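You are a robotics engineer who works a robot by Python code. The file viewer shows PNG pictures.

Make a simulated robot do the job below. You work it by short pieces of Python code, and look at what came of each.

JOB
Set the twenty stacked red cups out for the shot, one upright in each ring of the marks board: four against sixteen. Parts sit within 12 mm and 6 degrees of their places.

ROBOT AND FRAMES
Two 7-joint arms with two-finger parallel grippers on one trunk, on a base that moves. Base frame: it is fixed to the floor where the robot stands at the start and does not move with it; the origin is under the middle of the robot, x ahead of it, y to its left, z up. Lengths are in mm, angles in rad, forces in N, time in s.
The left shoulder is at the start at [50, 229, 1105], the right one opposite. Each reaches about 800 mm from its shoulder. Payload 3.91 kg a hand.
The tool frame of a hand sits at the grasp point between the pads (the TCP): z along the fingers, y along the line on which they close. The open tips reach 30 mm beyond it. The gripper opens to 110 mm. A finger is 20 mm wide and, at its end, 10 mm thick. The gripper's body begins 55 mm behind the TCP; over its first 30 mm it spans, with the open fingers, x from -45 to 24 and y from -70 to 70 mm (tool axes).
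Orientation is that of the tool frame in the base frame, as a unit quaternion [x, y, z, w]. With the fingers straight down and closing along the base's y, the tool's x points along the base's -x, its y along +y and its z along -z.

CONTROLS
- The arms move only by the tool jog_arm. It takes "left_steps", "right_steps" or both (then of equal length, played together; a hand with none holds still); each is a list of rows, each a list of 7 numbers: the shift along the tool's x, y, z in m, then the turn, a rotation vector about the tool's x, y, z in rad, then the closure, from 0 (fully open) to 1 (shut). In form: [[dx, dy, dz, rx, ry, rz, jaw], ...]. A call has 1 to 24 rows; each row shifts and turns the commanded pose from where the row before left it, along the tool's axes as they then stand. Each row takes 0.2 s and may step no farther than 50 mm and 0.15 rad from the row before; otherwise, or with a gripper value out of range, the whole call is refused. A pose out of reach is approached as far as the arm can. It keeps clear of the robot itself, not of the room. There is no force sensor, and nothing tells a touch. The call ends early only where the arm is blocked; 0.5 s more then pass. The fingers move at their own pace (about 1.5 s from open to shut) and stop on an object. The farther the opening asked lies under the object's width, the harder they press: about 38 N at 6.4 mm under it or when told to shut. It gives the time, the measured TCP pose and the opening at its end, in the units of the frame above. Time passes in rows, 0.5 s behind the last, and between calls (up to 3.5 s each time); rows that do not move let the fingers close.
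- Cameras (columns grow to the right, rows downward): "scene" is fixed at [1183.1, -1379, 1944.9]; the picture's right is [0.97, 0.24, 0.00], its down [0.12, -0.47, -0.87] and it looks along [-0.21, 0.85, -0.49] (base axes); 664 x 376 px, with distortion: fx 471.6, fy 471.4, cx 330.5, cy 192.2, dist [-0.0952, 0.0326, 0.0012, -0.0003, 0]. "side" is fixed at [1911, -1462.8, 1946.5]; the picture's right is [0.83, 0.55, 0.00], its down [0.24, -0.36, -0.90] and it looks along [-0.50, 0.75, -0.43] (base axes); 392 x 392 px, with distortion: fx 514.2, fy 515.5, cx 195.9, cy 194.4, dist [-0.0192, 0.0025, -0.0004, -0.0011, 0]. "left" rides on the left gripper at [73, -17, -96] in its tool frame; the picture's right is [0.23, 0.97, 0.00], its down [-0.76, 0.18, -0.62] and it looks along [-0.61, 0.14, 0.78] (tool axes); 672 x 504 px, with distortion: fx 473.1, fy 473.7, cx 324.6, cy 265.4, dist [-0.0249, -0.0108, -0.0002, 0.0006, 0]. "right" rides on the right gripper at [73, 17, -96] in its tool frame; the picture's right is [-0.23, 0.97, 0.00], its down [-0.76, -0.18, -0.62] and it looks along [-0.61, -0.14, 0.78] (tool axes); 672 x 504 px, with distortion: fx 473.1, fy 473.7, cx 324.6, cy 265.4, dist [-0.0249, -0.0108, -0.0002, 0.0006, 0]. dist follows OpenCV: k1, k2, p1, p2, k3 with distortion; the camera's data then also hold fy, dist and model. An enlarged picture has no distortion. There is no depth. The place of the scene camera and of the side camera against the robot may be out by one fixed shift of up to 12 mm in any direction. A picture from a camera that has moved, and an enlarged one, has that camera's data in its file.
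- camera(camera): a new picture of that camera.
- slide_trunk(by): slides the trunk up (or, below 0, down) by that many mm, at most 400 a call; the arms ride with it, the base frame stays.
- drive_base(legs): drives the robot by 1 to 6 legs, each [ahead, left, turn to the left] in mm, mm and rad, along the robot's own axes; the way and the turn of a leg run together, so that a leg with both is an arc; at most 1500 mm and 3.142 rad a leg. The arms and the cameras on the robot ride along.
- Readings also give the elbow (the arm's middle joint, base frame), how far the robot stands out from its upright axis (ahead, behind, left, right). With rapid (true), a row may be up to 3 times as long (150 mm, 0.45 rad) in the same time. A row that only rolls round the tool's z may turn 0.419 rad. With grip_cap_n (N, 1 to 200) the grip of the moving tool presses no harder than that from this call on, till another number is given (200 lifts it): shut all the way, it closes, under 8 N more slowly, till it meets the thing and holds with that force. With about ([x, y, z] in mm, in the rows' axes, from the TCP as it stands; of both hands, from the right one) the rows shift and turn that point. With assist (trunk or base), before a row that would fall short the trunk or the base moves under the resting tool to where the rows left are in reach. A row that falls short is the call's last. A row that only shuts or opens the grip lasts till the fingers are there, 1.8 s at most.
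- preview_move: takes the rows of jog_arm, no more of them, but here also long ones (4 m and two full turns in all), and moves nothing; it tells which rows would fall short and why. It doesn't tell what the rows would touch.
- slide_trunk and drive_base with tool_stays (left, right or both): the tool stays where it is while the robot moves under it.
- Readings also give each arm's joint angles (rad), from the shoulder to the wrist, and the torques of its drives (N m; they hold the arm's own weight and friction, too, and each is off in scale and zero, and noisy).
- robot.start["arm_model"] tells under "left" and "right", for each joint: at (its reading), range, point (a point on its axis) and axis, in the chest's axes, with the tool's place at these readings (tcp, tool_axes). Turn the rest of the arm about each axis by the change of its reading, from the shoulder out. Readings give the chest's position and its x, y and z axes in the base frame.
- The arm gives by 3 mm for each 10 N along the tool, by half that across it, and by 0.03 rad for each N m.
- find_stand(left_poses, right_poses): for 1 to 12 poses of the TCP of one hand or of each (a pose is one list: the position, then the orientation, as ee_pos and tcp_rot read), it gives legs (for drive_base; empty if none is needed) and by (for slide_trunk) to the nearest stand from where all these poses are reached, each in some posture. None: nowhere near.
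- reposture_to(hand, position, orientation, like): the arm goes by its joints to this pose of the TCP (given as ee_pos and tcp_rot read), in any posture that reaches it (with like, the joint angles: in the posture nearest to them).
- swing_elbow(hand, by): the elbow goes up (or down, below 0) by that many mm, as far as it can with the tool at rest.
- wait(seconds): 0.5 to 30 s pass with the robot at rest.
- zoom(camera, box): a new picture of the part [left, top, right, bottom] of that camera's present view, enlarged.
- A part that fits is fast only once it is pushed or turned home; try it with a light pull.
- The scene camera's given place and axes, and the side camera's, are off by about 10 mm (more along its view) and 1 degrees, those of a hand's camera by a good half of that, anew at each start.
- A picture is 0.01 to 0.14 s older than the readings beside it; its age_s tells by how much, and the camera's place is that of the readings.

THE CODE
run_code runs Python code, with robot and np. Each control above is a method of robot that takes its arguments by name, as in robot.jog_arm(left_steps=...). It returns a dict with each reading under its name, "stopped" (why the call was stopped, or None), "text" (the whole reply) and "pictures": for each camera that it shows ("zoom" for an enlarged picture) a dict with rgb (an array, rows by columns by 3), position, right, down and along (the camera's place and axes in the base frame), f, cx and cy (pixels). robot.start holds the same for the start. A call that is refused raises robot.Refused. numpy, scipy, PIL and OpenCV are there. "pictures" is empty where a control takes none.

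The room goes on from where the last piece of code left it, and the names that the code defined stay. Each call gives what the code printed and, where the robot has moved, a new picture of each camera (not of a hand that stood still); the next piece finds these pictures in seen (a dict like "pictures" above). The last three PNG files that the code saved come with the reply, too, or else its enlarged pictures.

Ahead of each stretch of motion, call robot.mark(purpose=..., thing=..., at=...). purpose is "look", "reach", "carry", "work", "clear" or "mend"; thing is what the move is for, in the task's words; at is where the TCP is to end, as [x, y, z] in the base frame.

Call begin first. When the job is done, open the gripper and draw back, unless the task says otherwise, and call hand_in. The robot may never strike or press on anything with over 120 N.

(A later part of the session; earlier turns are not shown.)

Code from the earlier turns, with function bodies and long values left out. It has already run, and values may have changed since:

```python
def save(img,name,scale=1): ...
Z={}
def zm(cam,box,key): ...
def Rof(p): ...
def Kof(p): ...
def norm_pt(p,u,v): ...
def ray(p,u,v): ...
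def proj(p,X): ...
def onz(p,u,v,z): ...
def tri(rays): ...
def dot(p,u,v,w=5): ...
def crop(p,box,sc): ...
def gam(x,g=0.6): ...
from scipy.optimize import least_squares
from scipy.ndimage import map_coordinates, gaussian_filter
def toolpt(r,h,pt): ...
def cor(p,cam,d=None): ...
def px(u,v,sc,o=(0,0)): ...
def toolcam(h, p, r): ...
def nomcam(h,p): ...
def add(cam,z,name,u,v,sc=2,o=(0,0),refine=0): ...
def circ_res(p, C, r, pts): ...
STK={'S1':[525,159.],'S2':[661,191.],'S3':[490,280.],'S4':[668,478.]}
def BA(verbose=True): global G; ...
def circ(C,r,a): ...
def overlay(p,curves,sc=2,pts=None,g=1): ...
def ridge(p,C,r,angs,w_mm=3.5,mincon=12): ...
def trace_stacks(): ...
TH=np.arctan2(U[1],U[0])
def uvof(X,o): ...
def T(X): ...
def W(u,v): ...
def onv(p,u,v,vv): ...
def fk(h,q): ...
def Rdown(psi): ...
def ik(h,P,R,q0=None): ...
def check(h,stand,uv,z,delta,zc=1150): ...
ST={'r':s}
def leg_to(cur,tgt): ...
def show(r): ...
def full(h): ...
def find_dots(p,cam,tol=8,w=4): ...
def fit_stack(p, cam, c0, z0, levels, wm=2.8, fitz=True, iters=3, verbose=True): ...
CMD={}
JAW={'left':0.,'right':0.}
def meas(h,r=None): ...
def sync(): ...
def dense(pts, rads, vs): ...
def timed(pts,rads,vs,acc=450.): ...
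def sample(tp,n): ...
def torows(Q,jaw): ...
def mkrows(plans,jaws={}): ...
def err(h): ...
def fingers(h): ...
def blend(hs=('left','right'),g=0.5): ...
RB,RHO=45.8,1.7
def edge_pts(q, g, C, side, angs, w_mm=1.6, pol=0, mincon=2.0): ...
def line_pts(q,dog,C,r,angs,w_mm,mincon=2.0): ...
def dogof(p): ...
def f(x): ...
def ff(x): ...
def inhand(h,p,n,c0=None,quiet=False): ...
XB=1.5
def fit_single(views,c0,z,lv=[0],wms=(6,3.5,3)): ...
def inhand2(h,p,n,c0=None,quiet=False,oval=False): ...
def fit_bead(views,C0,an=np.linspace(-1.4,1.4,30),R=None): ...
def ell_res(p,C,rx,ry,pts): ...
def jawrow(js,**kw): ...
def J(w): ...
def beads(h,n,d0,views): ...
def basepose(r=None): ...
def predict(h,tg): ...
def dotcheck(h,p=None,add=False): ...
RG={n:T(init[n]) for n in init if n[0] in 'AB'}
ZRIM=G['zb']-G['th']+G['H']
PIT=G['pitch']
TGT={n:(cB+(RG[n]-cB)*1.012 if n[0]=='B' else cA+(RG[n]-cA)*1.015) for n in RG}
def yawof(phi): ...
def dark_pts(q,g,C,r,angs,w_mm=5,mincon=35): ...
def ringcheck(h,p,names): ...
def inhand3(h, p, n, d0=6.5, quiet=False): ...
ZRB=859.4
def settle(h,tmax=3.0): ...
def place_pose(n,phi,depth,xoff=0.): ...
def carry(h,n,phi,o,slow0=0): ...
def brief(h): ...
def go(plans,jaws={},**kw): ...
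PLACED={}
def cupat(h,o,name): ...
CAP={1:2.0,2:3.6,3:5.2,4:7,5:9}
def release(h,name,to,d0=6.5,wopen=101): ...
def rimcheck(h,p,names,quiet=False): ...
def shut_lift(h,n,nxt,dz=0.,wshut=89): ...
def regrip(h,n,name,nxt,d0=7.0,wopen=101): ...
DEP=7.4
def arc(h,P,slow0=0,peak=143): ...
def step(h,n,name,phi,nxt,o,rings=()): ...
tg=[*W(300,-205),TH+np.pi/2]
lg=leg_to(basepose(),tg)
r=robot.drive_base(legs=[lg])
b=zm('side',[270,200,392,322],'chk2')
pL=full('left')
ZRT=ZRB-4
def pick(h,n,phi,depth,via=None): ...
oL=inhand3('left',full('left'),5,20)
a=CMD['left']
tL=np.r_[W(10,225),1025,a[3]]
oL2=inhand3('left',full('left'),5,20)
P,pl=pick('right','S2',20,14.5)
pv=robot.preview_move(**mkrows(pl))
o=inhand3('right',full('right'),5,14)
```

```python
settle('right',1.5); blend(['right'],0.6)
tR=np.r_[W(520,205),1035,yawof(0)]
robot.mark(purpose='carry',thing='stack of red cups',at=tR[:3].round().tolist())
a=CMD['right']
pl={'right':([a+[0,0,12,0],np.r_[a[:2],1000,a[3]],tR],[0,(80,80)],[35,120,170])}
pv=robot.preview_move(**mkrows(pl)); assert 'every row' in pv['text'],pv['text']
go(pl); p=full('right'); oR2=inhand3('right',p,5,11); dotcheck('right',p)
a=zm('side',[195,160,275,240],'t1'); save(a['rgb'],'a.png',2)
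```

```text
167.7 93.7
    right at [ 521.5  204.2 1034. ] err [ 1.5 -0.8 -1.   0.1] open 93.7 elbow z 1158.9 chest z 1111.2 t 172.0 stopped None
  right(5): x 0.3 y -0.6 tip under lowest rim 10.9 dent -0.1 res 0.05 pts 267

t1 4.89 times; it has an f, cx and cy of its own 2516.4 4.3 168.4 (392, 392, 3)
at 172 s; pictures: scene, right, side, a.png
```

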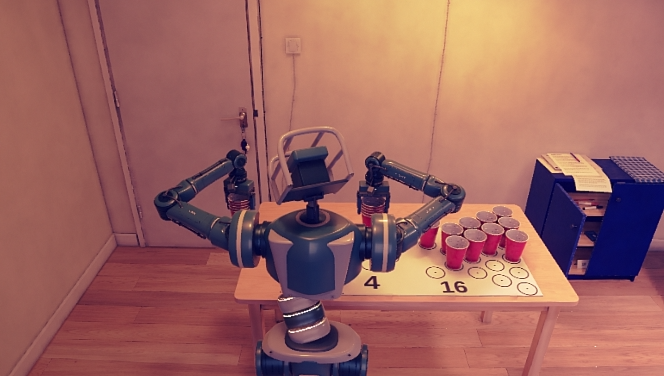

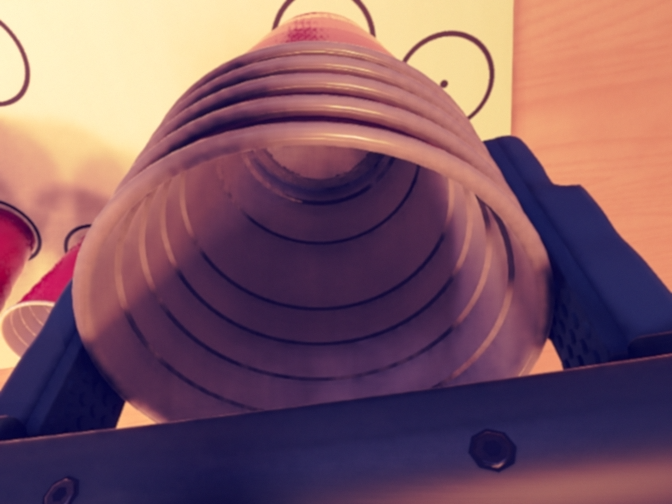

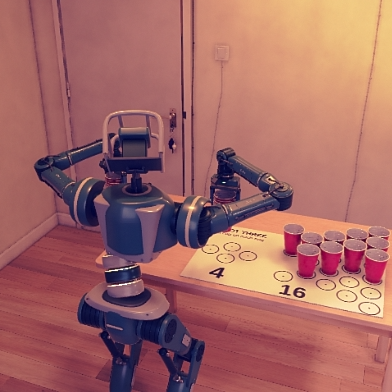

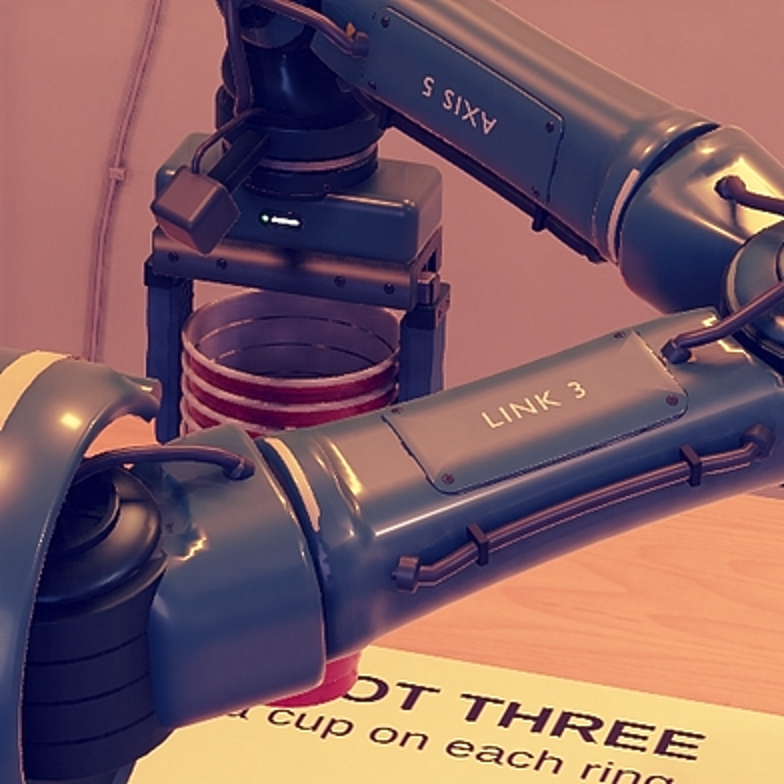

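```python
tg=[*W(795,-240),TH+np.pi/2]
lg=leg_to(basepose(),tg); print(lg)
robot.mark(purpose='carry',thing='stacks of red cups',at=predict('right',tg))
r=robot.drive_base(legs=[lg]); show(r); sync()
pR=full('right'); pL=full('left'); oR=inhand3('right',pR,5,11); oL=inhand3('left',pL,5,19)
ringcheck('right',pR,['B6','B9','B10','B14','B1']); ringcheck('left',pL,['A0','A1','A2','A3','B1'])
b=basepose(); st=(*T(b),b[2]-TH)
for z in(882,1026):
    for n,d in[('B9',0),('B6',0),('B14',20),('B10',0),('B15',20)]: print(n,check('right',st,RG[n],z,d,1110))
    for n,d in[('B1',-35),('A1',-78),('A0',-78)]: print(n,check('left',st,RG[n],z,d,1110))
save(np.zeros((8,8,3)),'a.png')
```

```text
[-36.67367064561505, -485.7493654902266, 0.030612786186767105]
stopped None t 180.3 base [ 778.6  -236.8    90.04] chest z 1110.6
  left uvz [ 466.7  175.  1026.8] yaw 71.9 tilt [-0.01 -0.16] open 93.4 elbow z 1143.0 q [1.777, 1.154, -1.471, 1.909, 1.751, -1.815, 0.463]
  right uvz [ 978.8  169.2 1033.8] yaw 91.9 tilt [-0.11  0.23] open 93.7 elbow z 1158.8 q [1.794, 0.874, -1.464, 1.965, -1.33, 1.768, -2.051]
  right(5): x 0.3 y -0.6 tip under lowest rim 10.8 dent -0.3 res 0.07 pts 272
  left(5): x -1.4 y 0.4 tip under lowest rim 19.1 dent -0.1 res 0.08 pts 253
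  ring B6 seen off map by [-0.6 -0.7] 19 0.04;  ring B10 seen off map by [-0.6 -0.9] 22 0.02;  ring B14 seen off map by [-0.5 -0.8] 90 0.04;  ring B1 seen off map by [-0.8 -0.9] 25 0.02;
  ring A0 seen off map by [-1.3 -1. ] 10 0.22;  ring A2 seen off map by [-0.  -1.8] 35 0.03;  ring A3 seen off map by [-0.3 -1.5] 30 0.04;
B9 r [ 460. -272. -228.] d0 e0.0 q[ 1.58  0.97 -1.71  1.79 -1.59  1.45 -2.33] elbow z 1110
B6 r [ 410. -185. -228.] d0 e0.0 q[ 1.58  0.85 -1.71  1.99 -1.62  1.45 -1.99] elbow z 1110
B14 r [ 409. -359. -228.] d20 e0.0 q[ 1.59  1.28 -1.72  1.91 -1.61  1.45 -2.85] elbow z 1109
B10 r [ 360. -272. -228.] d0 e0.0 q[ 1.59  1.2  -1.73  2.19 -1.65  1.45 -2.15] elbow z 1109
B15 r [ 309. -358. -228.] d20 e0.0 q[ 1.57  1.56 -1.72  2.28 -1.67  1.46 -2.77] elbow z 1107
B1 l [ 411.  -12. -228.] d-35 e0.0 q[ 1.14  0.18 -1.2   1.69  1.17 -1.88  0.75] elbow z 989
A1 l [ 562.  252. -228.] d-78 e0.0 q[ 1.23  0.62 -1.11  1.27  1.23 -1.73 -0.8 ] elbow z 1031
A0 l [ 512.  339. -228.] d-78 e0.0 q[ 1.11  0.89 -1.    1.48  1.27 -1.74 -0.88] elbow z 1028
B9 r [ 460. -272.  -84.] d0 e0.0 q[ 1.78  0.95 -1.52  1.73 -1.41  1.77 -2.34] elbow z 1153
B6 r [ 410. -185.  -84.] d0 e0.0 q[ 1.79  0.83 -1.49  1.94 -1.34  1.74 -2.01] elbow z 1160
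B14 r [ 409. -359.  -84.] d20 e0.0 q[ 1.79  1.24 -1.49  1.86 -1.42  1.83 -2.85] elbow z 1138
B10 r [ 360. -272.  -84.] d0 e0.0 q[ 1.8   1.17 -1.46  2.13 -1.31  1.79 -2.14] elbow z 1145
B15 r [ 309. -358.  -84.] d20 e0.0 q[ 1.84  1.51 -1.44  2.21 -1.32  1.87 -2.75] elbow z 1123
B1 l [411. -12. -84.] d-35 e0.0 q[ 1.48  0.15 -1.12  1.63  1.5  -2.01  0.84] elbow z 1091
A1 l [562. 252. -84.] d-78 e0.0 q[ 1.49  0.58 -1.04  1.22  1.32 -1.99 -0.79] elbow z 1098
A0 l [512. 339. -84.] d-78 e0.0 q[ 1.44  0.86 -1.01  1.43  1.41 -2.01 -0.86] elbow z 1092
at 180 s; pictures: scene, right, left, side, a.png
```

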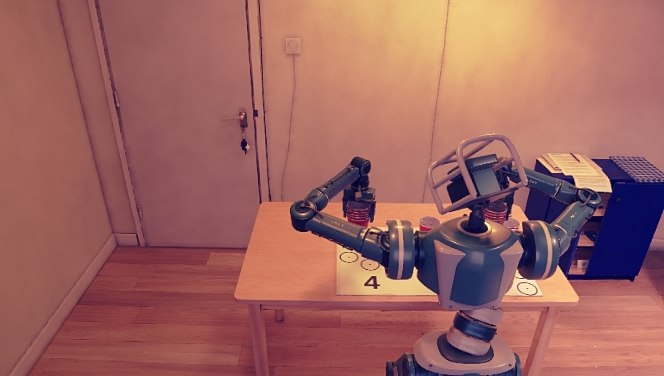

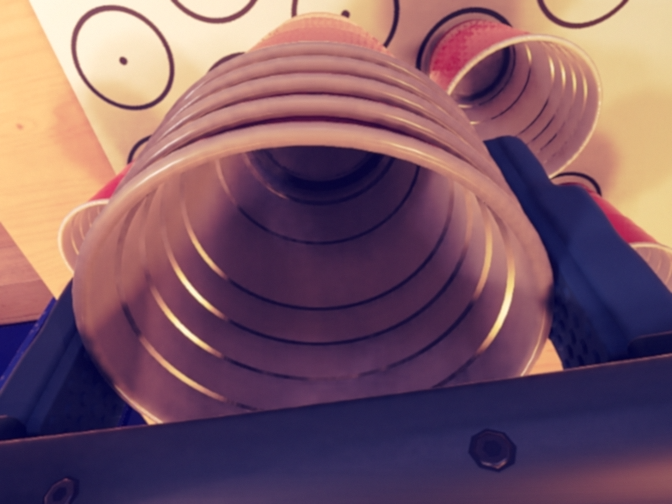

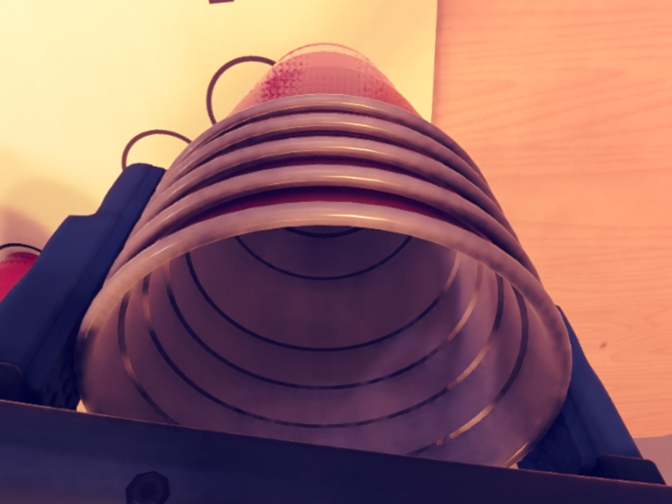

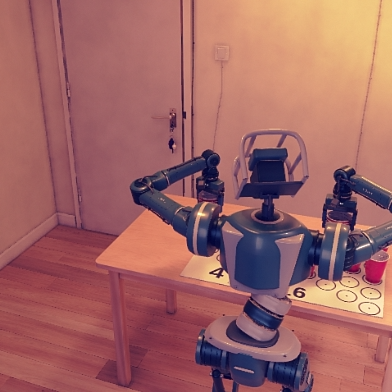

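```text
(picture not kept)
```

```python
for n,d in {'B9':(0.8,-1.8),'B6':(-1.0,-3.0),'B14':(2.0,-2.4),'B10':(0.6,-4.2),'B15':(2.0,-4.0),'B1':(-2.8,-1.6)}.items(): TGT[n]=RG[n]+d
HS=('left','right')
def settle2(tmax=3.5):
    last={h:ST['r'][h+'_opening'] for h in HS}; t=0
    while t<tmax:
        r=robot.wait(seconds=0.5); ST['r']=r; t+=0.5; o={h:r[h+'_opening'] for h in HS}; print('   ',r['clock'],o)
        if all(abs(o[h]-last[h])<0.25 for h in HS): break
        last=o
def carry2(names,phis,os,first=False):
    pl={}
    for h in HS:
        P=place_pose(names[h],phis[h],os[h][2],os[h][0])
        if first: pl[h]=([np.r_[P[:2],CMD[h][2]-8,P[3]],P+[0,0,14,0],P],[(80,28),0],[180,130,40])
        else: pl.update(arc(h,P))
    rows=mkrows(pl); pv=robot.preview_move(**rows); assert 'every row' in pv['text'],pv['text']
    robot.mark(purpose='carry',thing='red cups',at=pl['right'][0][-1][:3].round().tolist())
    go(pl)
def regrip2(n,names,nxt,os,wopen=100):
    for h in HS:
        p=full(h); o=inhand3(h,p,n,os[h][2]); print('  slip',round(os[h][2]-o[2],1)); ringcheck(h,p,[names[h]])
    robot.mark(purpose='reach',thing='the red cups above the lowest',at=[*CMD['right'][:2].round().tolist(),round(ZRB+PIT-DEP+30)])
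    jawrow({h:J(wopen) for h in HS},grip_cap_n=10); pl={}
    for h in HS:
        d0=os[h][2]; o=inhand3(h,full(h),n,d0); cupat(h,o,names[h]); assert abs(o[2]-d0)<5
        blend([h],0.4)
        P=CMD[h].copy(); P[2]=0.5*(P[2]+PIT+o[2]-DEP-(1.5 if d0>15 else 0.3))+0.5*(ZRB+PIT-DEP+30); P[:3]+=Rdown(P[3])@np.array([o[0]*0.7,o[1]*0.7,0])
        pl[h]=([P],[],[80])
    go(pl); dz={}
    for h in HS:
        o=inhand3(h,full(h),n-1,DEP); d=0.6*o[2]+0.4*(ZRB+PIT+30-meas(h)[2]); print('  depth estimate',round(d,1))
        assert 3.5<d<10 and abs(o[0])<4
        dz[h]=d-DEP if abs(d-DEP)>1.1 else 0.
    j=J(89)
    if any(dz.values()):
        r=robot.jog_arm(**{h+'_steps':[[0,0,-dz[h]/1000,0,0,0,j],[0,0,0,0,0,0,j]] for h in HS},grip_cap_n=CAP[n-1]); ST['r']=r
        for h in HS: CMD[h][2]+=dz[h]; JAW[h]=j
        print('shut',dz,r['left_opening'],r['right_opening'])
    else: jawrow({h:j for h in HS},grip_cap_n=CAP[n-1])
    settle2(); assert all(ST['r'][h+'_opening']<95.2 for h in HS)
    for h in HS: inhand3(h,full(h),n-1,DEP)
    blend(HS,0.3)
    robot.mark(purpose='carry',thing='red cups',at=place_pose(nxt,0,7)[:3].round().tolist())
    go({h:([CMD[h]+[0,0,14,0]],[],[35]) for h in HS}); out={h:inhand3(h,full(h),n-1,DEP) for h in HS}; blend(HS,0.3)
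    save(gam(np.hstack([robot.zoom(camera=h,box=[170,0,480,190])['pictures']['zoom']['rgb'] for h in HS]),0.8),'a.png')
    return out
os_={'left':oL,'right':oR}; nm={'left':'B1','right':'B9'}
carry2(nm,{'left':-35,'right':0},os_,first=True)
os_=regrip2(5,nm,'B6',os_)
```

```text
left at [783.5 169.3 868.1] err [-2.  -2.2 -2.  -0.2] open 93.4 elbow z 1097.0 chest z 1109.9 t 184.5 stopped None
    right at [1050.5  220.4  878.6] err [ 0.6 -1.9  0.2 -0.2] open 93.8 elbow z 1094.9 chest z 1109.9 t 184.5 stopped None
  left(5): x -1.4 y 0.4 tip under lowest rim 19.1 dent -0.3 res 0.11 pts 253
  slip -0.0
  ring B1 seen off map by [-0.6 -0.7] 37 0.41;
  right(5): x 0.4 y -0.6 tip under lowest rim 10.9 dent -0.2 res 0.06 pts 268
  slip -0.1
  ring B9 seen off map by [-1.8 -0.3] 22 0.07;
jaw {'left': 0.09090909090909094, 'right': 0.09090909090909094} took 0.7 open {'left': 100.5, 'right': 99.6} stopped None
  left(5): x -1.7 y -0.3 tip under lowest rim 18.8 dent -0.9 res 0.10 pts 249
  cup on B1 off ring by [-4.4 -3.6] off aim [-1.6 -2. ] rim z 856.9
  right(5): x -0.2 y -0.4 tip under lowest rim 11.8 dent -0.6 res 0.07 pts 263
  cup on B9 off ring by [ 1.3 -0.8] off aim [0.5 1. ] rim z 859.8
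    left at [784.7 171.  892.1] err [-0.8 -0.5  0.4 -0.1] open 100.5 elbow z 1105.4 chest z 1109.8 t 186.2 stopped None
    right at [1049.8  222.   893.6] err [-0.4 -0.6  0.3  0. ] open 99.6 elbow z 1100.7 chest z 1109.8 t 186.2 stopped None
  left(4): x 0.2 y -0.4 tip under lowest rim 7.3 dent -0.9 res 0.09 pts 286
  depth estimate 7.8
  right(4): x -1.0 y -0.1 tip under lowest rim 7.2 dent -0.7 res 0.06 pts 271
  depth estimate 7.1
jaw {'left': 0.19090909090909092, 'right': 0.19090909090909092} took 1.4 open {'left': 93.8, 'right': 93.2} stopped None
    188.1 {'left': 93.4, 'right': 92.4}
    188.6 {'left': 93.4, 'right': 92.4}
  left(4): x 0.1 y 0.5 tip under lowest rim 7.5 dent -0.3 res 0.07 pts 278
  right(4): x -0.1 y -0.5 tip under lowest rim 6.9 dent 0.3 res 0.06 pts 270
    left at [786.  170.7 906.9] err [ 0.7 -0.6  1.1 -0.1] open 93.5 elbow z 1115.1 chest z 1113.5 t 189.6 stopped None
    right at [1048.9  223.3  906.6] err [-1.1  0.8 -0.8  0.1] open 92.4 elbow z 1107.8 chest z 1113.5 t 189.6 stopped None
  left(4): x 0.0 y 0.5 tip under lowest rim 7.5 dent -0.4 res 0.07 pts 277
  right(4): x -0.1 y -0.5 tip under lowest rim 6.9 dent 0.3 res 0.07 pts 281
at 190 s; pictures: scene, right, left, side, a.png
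```

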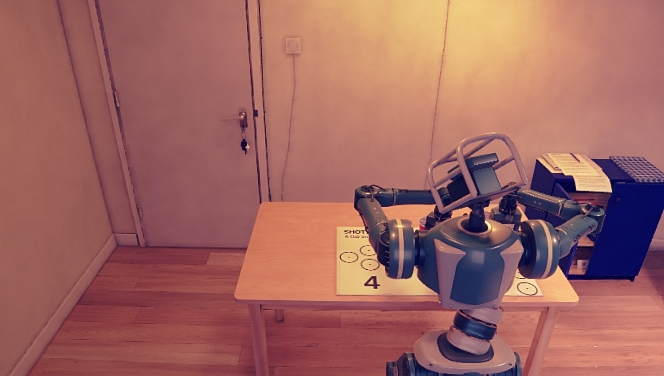

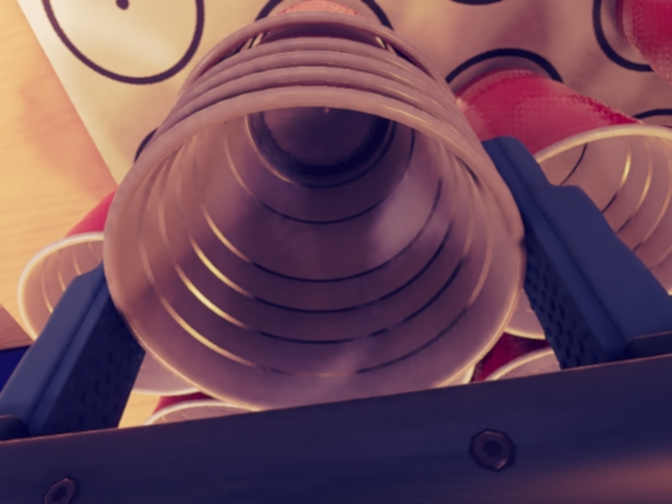

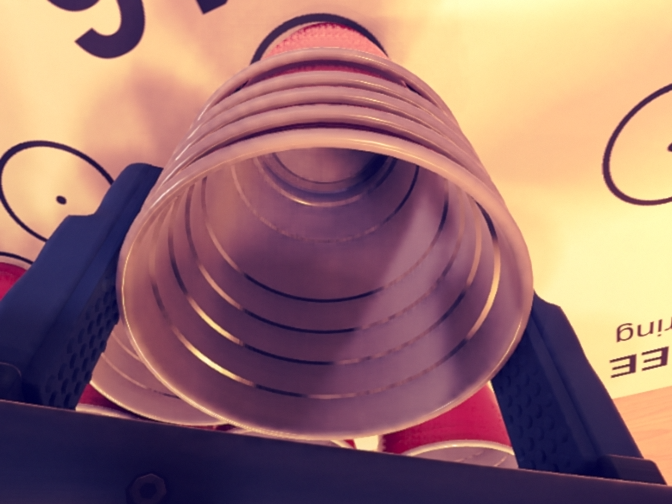

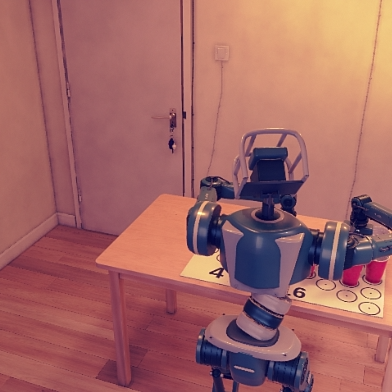

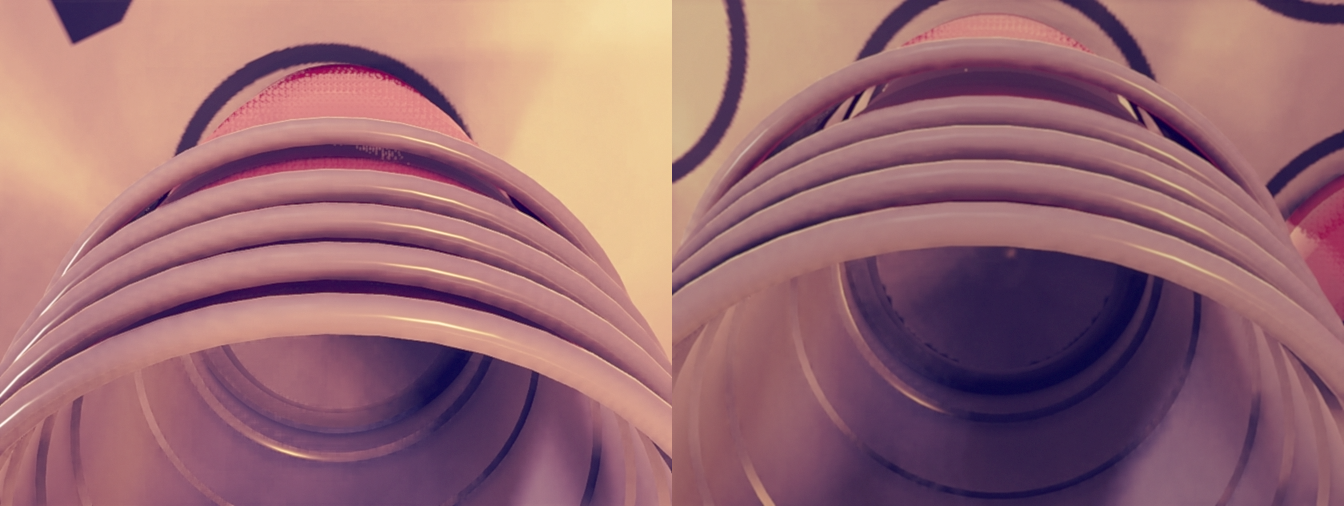

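```python
def lowbead(h,d):
    p=robot.zoom(camera=h,box=[130,0,520,260])['pictures']['zoom']; q=cor(nomcam(h,p),h)
    im=p['rgb'].astype(float); g=gaussian_filter(im[...,1],1.0)
    c=np.array([-1.5,0,30-d+PIT+14.]); RBb=45.7
    for w in(3.5,2,1.2):
        P=[]
        for a in np.linspace(-1.25,1.25,70):
            X=circ(c,RBb,np.array([a,a+1e-3])); uv=proj(q,X); t=uv[1]-uv[0]; t/=np.linalg.norm(t); n=np.array([-t[1],t[0]]); n*=np.sign(n@(uv[0]-proj(q,c)[0]))
            k=q['f']/((X[0]-q['position'])@q['along']); ts=np.linspace(-w*k,w*k,61)+RHO*k; Q=uv[0]+ts[:,None]*n
            if Q.min()<3 or Q[:,0].max()>668: continue
            v=map_coordinates(g,[Q[:,1],Q[:,0]],order=1); dd=np.gradient(v,ts); i=np.argmax(dd)
            if 1<i<59 and dd[i]>4: P.append(np.r_[Q[i],k])
        P=np.array(P)
        so=least_squares(lambda x:circ_res(q,x,RBb,P[:,:2])/P[:,2]-RHO,c,loss='cauchy',f_scale=.1); c=so.x
    print(h,'lowest bead x %.1f y %.1f, below held rim by %.1f (stayed: %.1f)'%(c[0]+XB,c[1],c[2]-(30-d),PIT+14),len(P),np.median(np.abs(so.fun)).round(2))
    return overlay(q,[],1,P[:,:2])
save(np.hstack([lowbead(h,os_[h][2]) for h in HS]),'a.png')
```

```text
left lowest bead x 1.2 y 1.3, below held rim by 13.6 (stayed: 25.1) 60 0.42
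right lowest bead x 0.0 y -1.7, below held rim by 23.4 (stayed: 25.1) 60 0.13
at 190 s; pictures: a.png
```

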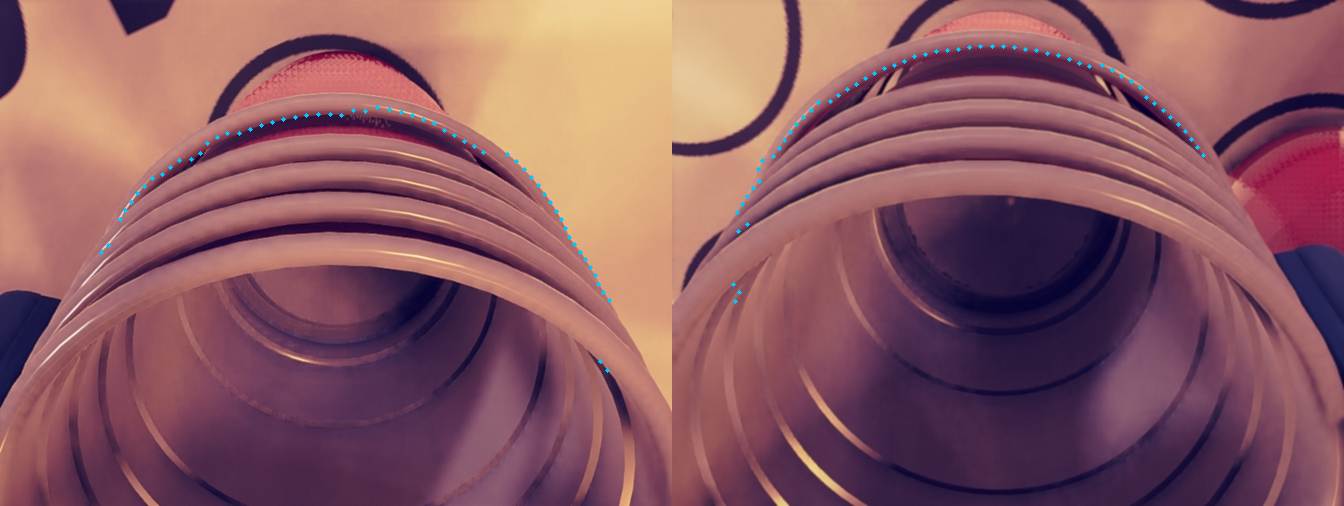

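```python
def lowbead(h,d):
    p=robot.zoom(camera=h,box=[130,0,520,260])['pictures']['zoom']; q=cor(nomcam(h,p),h)
    im=p['rgb'].astype(float); yb=gaussian_filter((im[...,1]-im[...,2])/im.sum(2)*300,1.0); rd=gaussian_filter((im[...,0]-im[...,1])/im.sum(2)*300,1.0)
    c=np.array([-1.5,0,30-d+PIT+14.]); RBb=45.7
    for w in(4,2.5,1.5):
        P=[]
        for a in np.linspace(-1.15,1.15,70):
            X=circ(c,RBb,np.array([a,a+1e-3])); uv=proj(q,X); t=uv[1]-uv[0]; t/=np.linalg.norm(t); n=np.array([-t[1],t[0]]); n*=np.sign(n@(uv[0]-proj(q,c)[0]))
            k=q['f']/((X[0]-q['position'])@q['along']); ts=np.linspace(-w*k,w*k,61)+RHO*k; Q=uv[0]+ts[:,None]*n
            if Q.min()<3 or Q[:,0].max()>668: continue
            v=map_coordinates(yb,[Q[:,1],Q[:,0]],order=1); v2=map_coordinates(rd,[Q[:,1],Q[:,0]],order=1)
            if v[-5:].mean()>15: dd=np.gradient(v,ts)
            elif v2[-5:].mean()>55 and abs(a)<0.35: dd=np.gradient(v2,ts); dd[:20]=0
            else: continue
            i=np.argmax(dd)
            if 1<i<59: P.append(np.r_[Q[i],k])
        P=np.array(P)
        so=least_squares(lambda x:circ_res(q,x,RBb,P[:,:2])/P[:,2]-RHO,c,loss='cauchy',f_scale=.1); c=so.x
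    print(h,'lowest bead x %.1f y %.1f, below held rim by %.1f (stayed: %.1f)'%(c[0]+XB,c[1],c[2]-(30-d),PIT+14),len(P),np.median(np.abs(so.fun)).round(2))
    return overlay(q,[],1,P[:,:2])
save(np.hstack([lowbead(h,os_[h][2]) for h in HS]),'a.png')
```

```text
left lowest bead x 0.8 y 0.4, below held rim by 27.0 (stayed: 25.1) 40 0.08
right lowest bead x 2.2 y 1.1, below held rim by 3.7 (stayed: 25.1) 16 0.11
at 190 s; pictures: a.png
```

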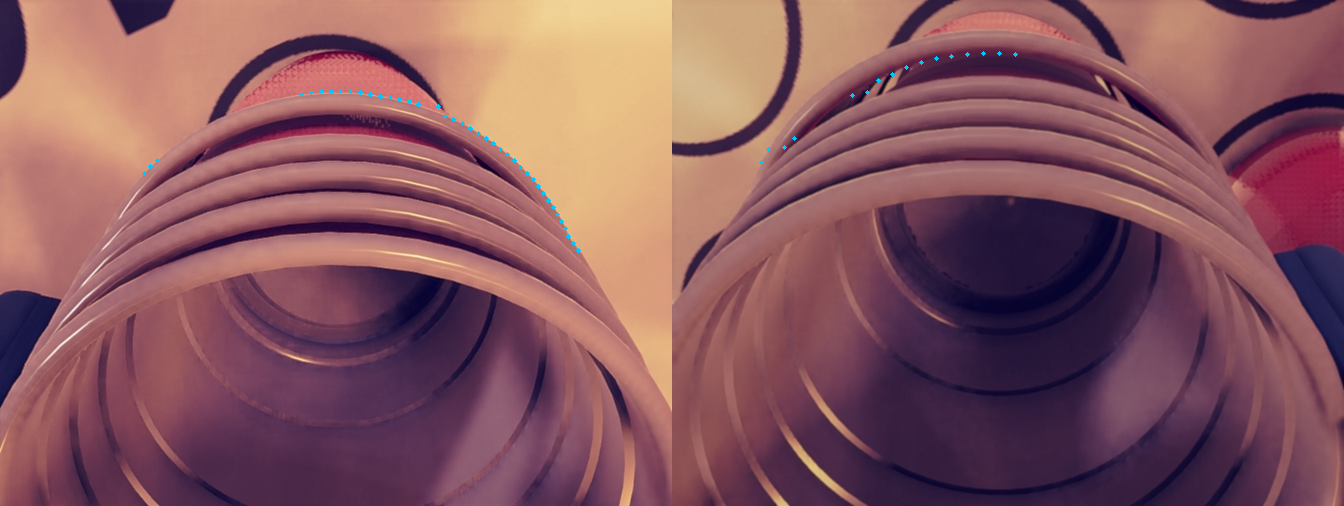

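```python
nm={'left':'A3','right':'B6'}
carry2(nm,{'left':-55,'right':0},os_)
os_=regrip2(4,nm,'B14',os_)
```

```text
left at [614.8 274.6 885.1] err [1.4 0.4 3.4 0.1] open 93.3 elbow z 1085.6 chest z 1104.4 t 194.1 stopped None
    right at [963.5 170.6 882.6] err [ 1.9 -0.3  0.3 -0.2] open 92.5 elbow z 1090.3 chest z 1104.4 t 194.1 stopped None
  left(4): x 0.6 y 1.1 tip under lowest rim 3.1 dent -0.4 res 0.11 pts 284
  slip 4.4
  ring A3 seen off map by [0.6 0.6] 33 0.04;
  right(4): x -0.0 y -0.5 tip under lowest rim 6.9 dent 0.2 res 0.06 pts 286
  slip 0.0
  ring B6 seen off map by [-0.9  0.6] 22 0.06;
jaw {'left': 0.09090909090909094, 'right': 0.09090909090909094} took 0.6 open {'left': 100.6, 'right': 99.8} stopped None
  left(4): x 0.9 y -1.0 tip under lowest rim 5.7 dent -1.0 res 0.19 pts 282
  cup on A3 off ring by [ 3.  -0.8] off aim [ 1.7 -0.8] rim z 859.4
  right(4): x -0.3 y -0.3 tip under lowest rim 6.7 dent -0.3 res 0.06 pts 283
  cup on B6 off ring by [ 1.4 -3.3] off aim [ 2.4 -0.3] rim z 859.4
    left at [612.7 272.5 890.5] err [-1.3 -1.  -1.8 -0.1] open 100.5 elbow z 1090.3 chest z 1104.4 t 195.5 stopped None
    right at [963.2 171.2 893.3] err [0.5 0.3 0.5 0.2] open 99.8 elbow z 1093.0 chest z 1104.4 t 195.5 stopped None
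  left(3): x -0.2 y -0.2 tip under lowest rim 8.6 dent -0.9 res 0.08 pts 287
  depth estimate 9.2
  right(3): x 0.4 y -0.3 tip under lowest rim 6.9 dent -0.6 res 0.05 pts 283
  depth estimate 7.0
shut {'left': np.float64(1.7617922728559616), 'right': 0.0} 92.0 92.5
    197.5 {'left': 92.5, 'right': 92.2}
    198.0 {'left': 92.2, 'right': 92.4}
    198.5 {'left': 92.1, 'right': 92.4}
  left(3): x 0.1 y 0.6 tip under lowest rim 6.4 dent 0.5 res 0.09 pts 282
  right(3): x 0.4 y -0.6 tip under lowest rim 6.6 dent 0.3 res 0.06 pts 287
    left at [614.3 272.9 906.9] err [ 0.6 -0.7 -1.4 -0.1] open 92.1 elbow z 1095.6 chest z 1104.5 t 199.6 stopped None
    right at [962.5 170.4 907.5] err [-0.3 -0.6  0.5  0.1] open 92.4 elbow z 1100.1 chest z 1104.5 t 199.6 stopped None
  left(3): x 0.0 y 0.6 tip under lowest rim 6.4 dent 0.5 res 0.08 pts 278
  right(3): x 0.3 y -0.6 tip under lowest rim 6.5 dent 0.4 res 0.06 pts 286
at 200 s; pictures: scene, right, left, side, a.png
```

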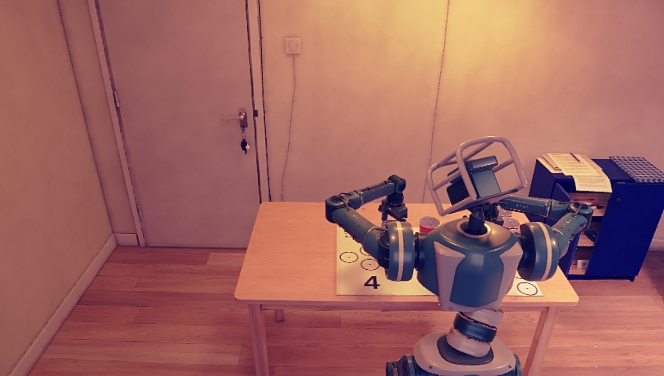

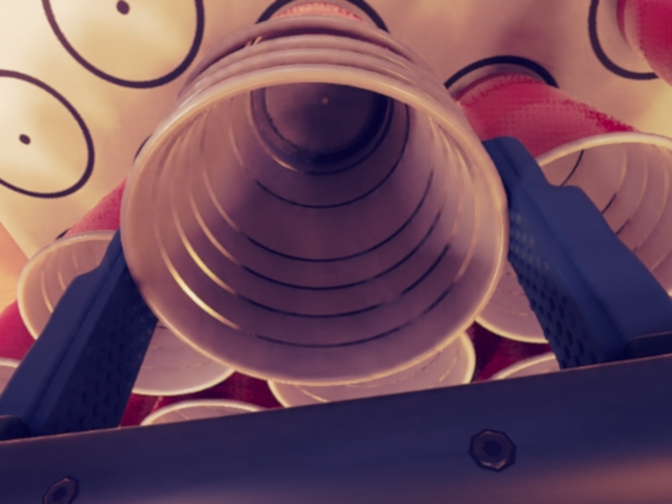

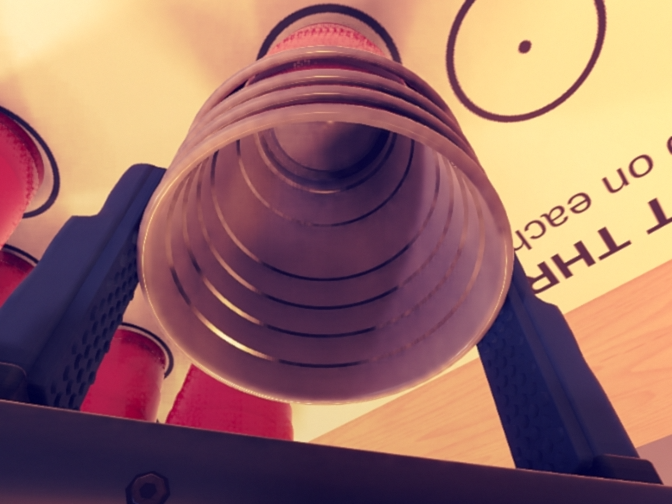

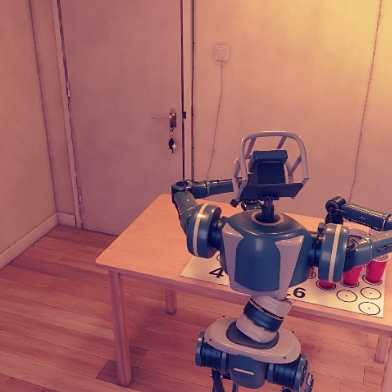

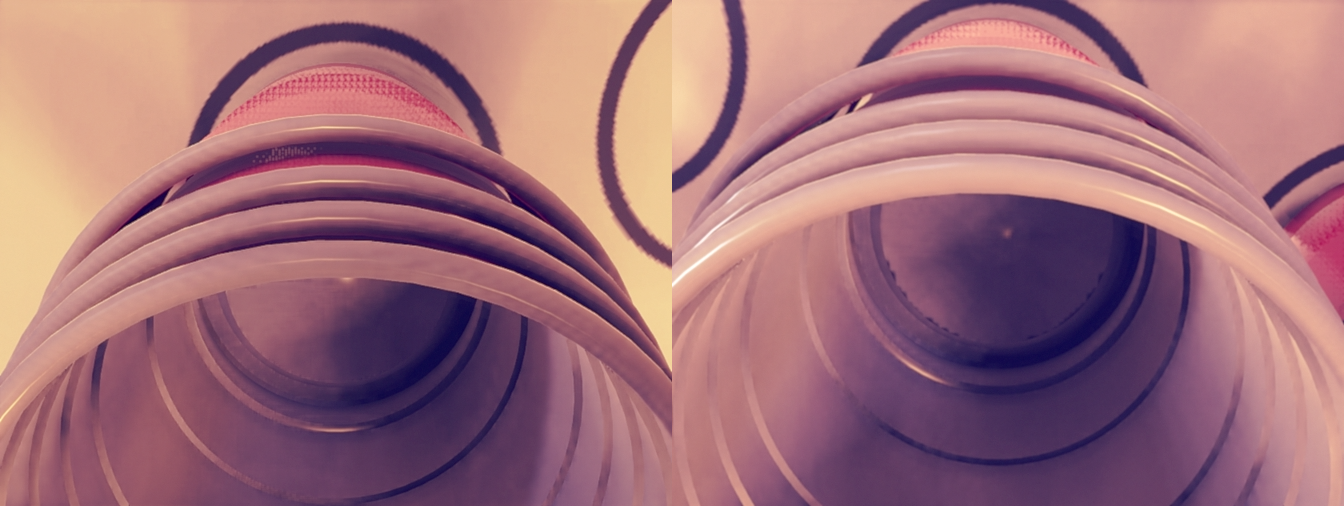

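```python
_settle2=settle2
CURN={'n':3}
def settle2(tmax=3.5):
    _settle2(tmax); cap=CAP[CURN['n']]
    for k in range(2):
        weak=[h for h in HS if ST['r'][h+'_opening']>92.9]
        if not weak: break
        cap*=1.5; print('  firmer for',weak,cap)
        jawrow({h:J(89) for h in weak},grip_cap_n=cap); _settle2(tmax)
nm={'left':'A1','right':'B14'}
carry2(nm,{'left':-78,'right':15},os_)
CURN['n']=2
os_=regrip2(3,nm,'B10',os_)
```

```text
left at [524.6 324.9 881.9] err [-0.5 -0.5 -0.9  0.2] open 92.1 elbow z 1086.8 chest z 1107.0 t 203.5 stopped None
    right at [1134.9  171.3  883.2] err [-3.  -0.3  0.5 -0.3] open 92.4 elbow z 1095.7 chest z 1107.0 t 203.5 stopped None
  left(3): x -0.1 y 0.6 tip under lowest rim 6.3 dent 0.4 res 0.08 pts 289
  slip 0.1
  ring A1 seen off map by [ 0.9 -0.8] 22 0.11;
  right(3): x 1.0 y -0.5 tip under lowest rim 7.0 dent 0.5 res 0.09 pts 268
  slip -0.4
  ring B14 seen off map by [-0.8 -0.2] 21 0.08;
jaw {'left': 0.09090909090909094, 'right': 0.09090909090909094} took 0.6 open {'left': 100.0, 'right': 100.2} stopped None
  left(3): x -0.1 y 0.5 tip under lowest rim 6.1 dent -0.4 res 0.06 pts 287
  cup on A1 off ring by [-0.8  0.7] off aim [-0.8 -0. ] rim z 857.9
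  right(3): x 1.5 y -0.3 tip under lowest rim 5.7 dent -0.2 res 0.06 pts 263
  cup on B14 off ring by [ 0.6 -3.2] off aim [-1.4 -0.8] rim z 859.9
    left at [526.1 325.7 892.8] err [1.2 0.2 0.3 0.1] open 100.0 elbow z 1092.4 chest z 1107.0 t 204.9 stopped None
    right at [1137.4  169.8  892.5] err [-0.2 -0.9 -0.3 -0.1] open 100.2 elbow z 1097.6 chest z 1107.0 t 204.9 stopped None
  left(2): x 0.2 y -0.5 tip under lowest rim 7.0 dent -0.8 res 0.07 pts 290
  depth estimate 7.3
  right(2): x -0.2 y 0.6 tip under lowest rim 8.3 dent -0.5 res 0.08 pts 260
  depth estimate 8.2
jaw {'left': 0.19090909090909092, 'right': 0.19090909090909092} took 1.8 open {'left': 90.9, 'right': 92.8} stopped None
    207.2 {'left': 90.6, 'right': 92.7}
    207.7 {'left': 90.6, 'right': 92.7}
  left(2): x 0.6 y 0.6 tip under lowest rim 6.5 dent 1.0 res 0.09 pts 285
  right(2): x 0.2 y -0.4 tip under lowest rim 7.8 dent 0.3 res 0.10 pts 265
    left at [524.  326.6 906.8] err [-1.2  0.9  0.1  0.1] open 90.6 elbow z 1095.8 chest z 1107.0 t 208.6 stopped None
    right at [1136.8  171.4  905. ] err [-0.8  1.  -1.7 -0.1] open 92.7 elbow z 1102.5 chest z 1107.0 t 208.6 stopped None
  left(2): x 0.5 y 0.6 tip under lowest rim 6.4 dent 1.0 res 0.09 pts 287
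  right(2): x 0.2 y -0.4 tip under lowest rim 7.7 dent 0.3 res 0.10 pts 268
at 209 s; pictures: scene, right, left, side, a.png
```

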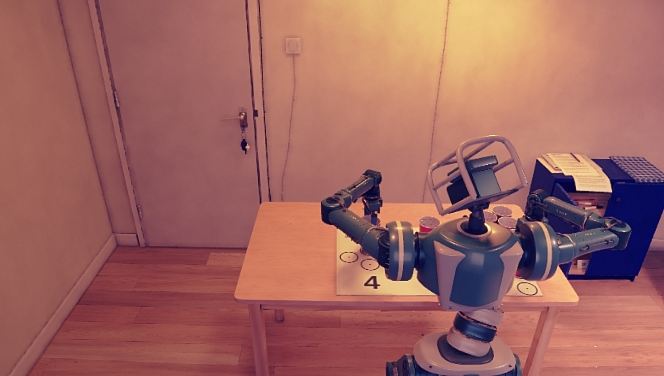

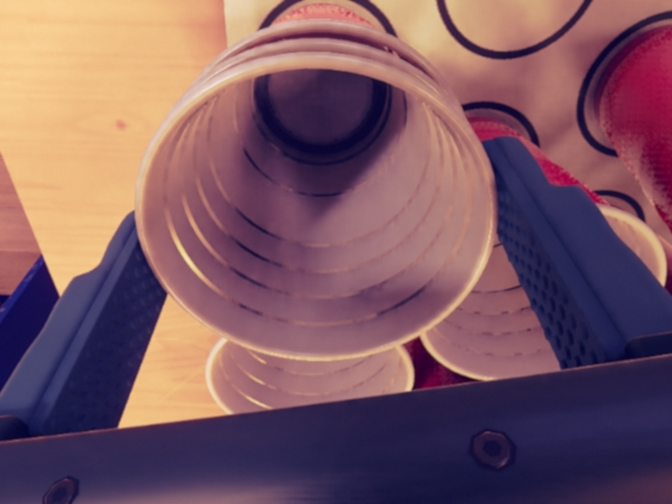

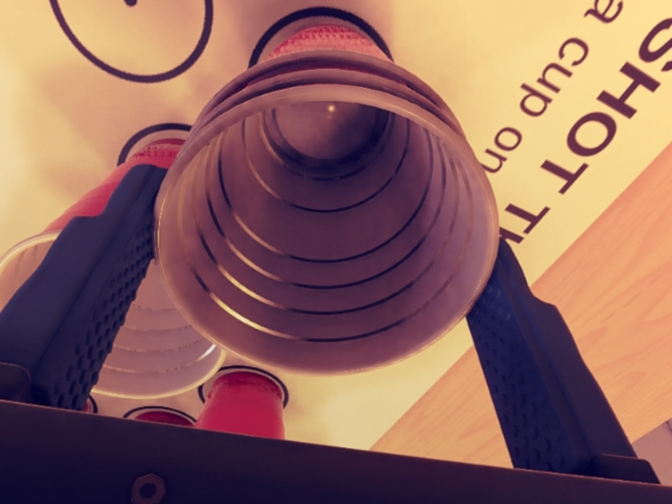

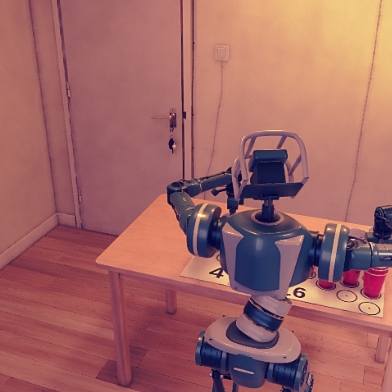

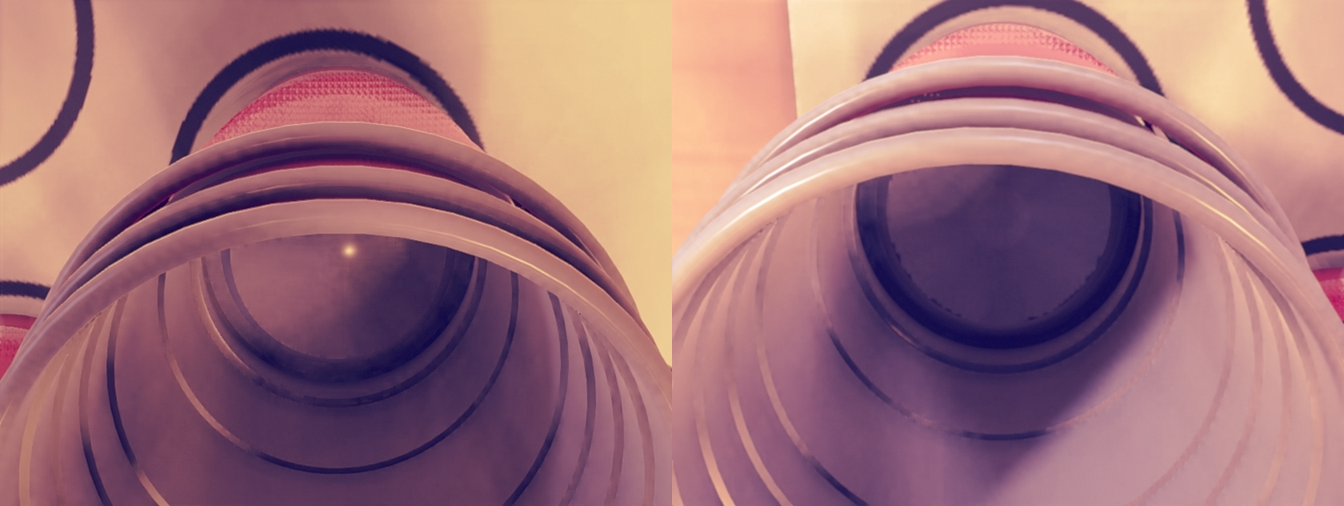

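```python
nm={'left':'A2','right':'B10'}
carry2(nm,{'left':-40,'right':0},os_)
CURN['n']=1
os_=regrip2(2,nm,'B15',os_)
```

```text
left at [525.5 222.4 882.2] err [ 0.1 -1.8 -0.6 -0.1] open 91.0 elbow z 1088.0 chest z 1103.8 t 212.9 stopped None
    right at [1051.2  120.3  884.5] err [1.4 0.6 3.  0.1] open 92.7 elbow z 1093.6 chest z 1103.8 t 212.9 stopped None
  left(2): x 0.5 y 0.6 tip under lowest rim 6.4 dent 1.0 res 0.09 pts 286
  slip 0.0
  ring A2 seen off map by [ 0.4 -0.6] 33 0.1;
  right(2): x 0.7 y -0.3 tip under lowest rim 8.1 dent 0.4 res 0.06 pts 278
  slip -0.3
  ring B10 seen off map by [-0.4 -0.6] 21 0.08;
jaw {'left': 0.09090909090909094, 'right': 0.09090909090909094} took 0.6 open {'left': 100.1, 'right': 99.8} stopped None
  left(2): x 0.4 y 0.8 tip under lowest rim 7.3 dent -0.3 res 0.06 pts 286
  cup on A2 off ring by [-1.2 -2.6] off aim [-1.2 -1.8] rim z 858.6
  right(2): x 0.4 y -0.2 tip under lowest rim 7.5 dent -0.3 res 0.05 pts 284
  cup on B10 off ring by [ 2.3 -3.7] off aim [1.7 0.5] rim z 861.5
    left at [524.2 223.2 893.3] err [-0.3 -0.1  0.3 -0.1] open 100.1 elbow z 1093.3 chest z 1103.7 t 214.4 stopped None
    right at [1050.8  119.1  893.2] err [ 0.3 -0.7 -0.1  0. ] open 99.8 elbow z 1098.6 chest z 1103.7 t 214.4 stopped None
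  left(1): x -0.1 y -0.6 tip under lowest rim 6.7 dent -0.9 res 0.07 pts 282
  depth estimate 6.9
  right(1): x -0.3 y -0.1 tip under lowest rim 8.2 dent -0.5 res 0.06 pts 284
  depth estimate 7.9
jaw {'left': 0.19090909090909092, 'right': 0.19090909090909092} took 1.1 open {'left': 90.6, 'right': 91.4} stopped None
    216.0 {'left': 90.3, 'right': 89.8}
    216.5 {'left': 90.3, 'right': 89.8}
  left(1): x 0.5 y 0.3 tip under lowest rim 6.6 dent 1.5 res 0.09 pts 278
  right(1): x 0.7 y -0.5 tip under lowest rim 7.6 dent 1.9 res 0.11 pts 277
    left at [525.6 223.2 908.2] err [ 1.2 -0.2  1.1 -0. ] open 90.3 elbow z 1101.9 chest z 1106.6 t 217.4 stopped None
    right at [1050.7  120.2  906.2] err [ 0.6  0.6 -1.   0. ] open 89.8 elbow z 1104.2 chest z 1106.6 t 217.4 stopped None
  left(1): x 0.5 y 0.3 tip under lowest rim 6.7 dent 1.5 res 0.09 pts 277
  right(1): x 0.6 y -0.5 tip under lowest rim 7.4 dent 1.8 res 0.11 pts 275
at 217 s; pictures: scene, right, left, side, a.png
```

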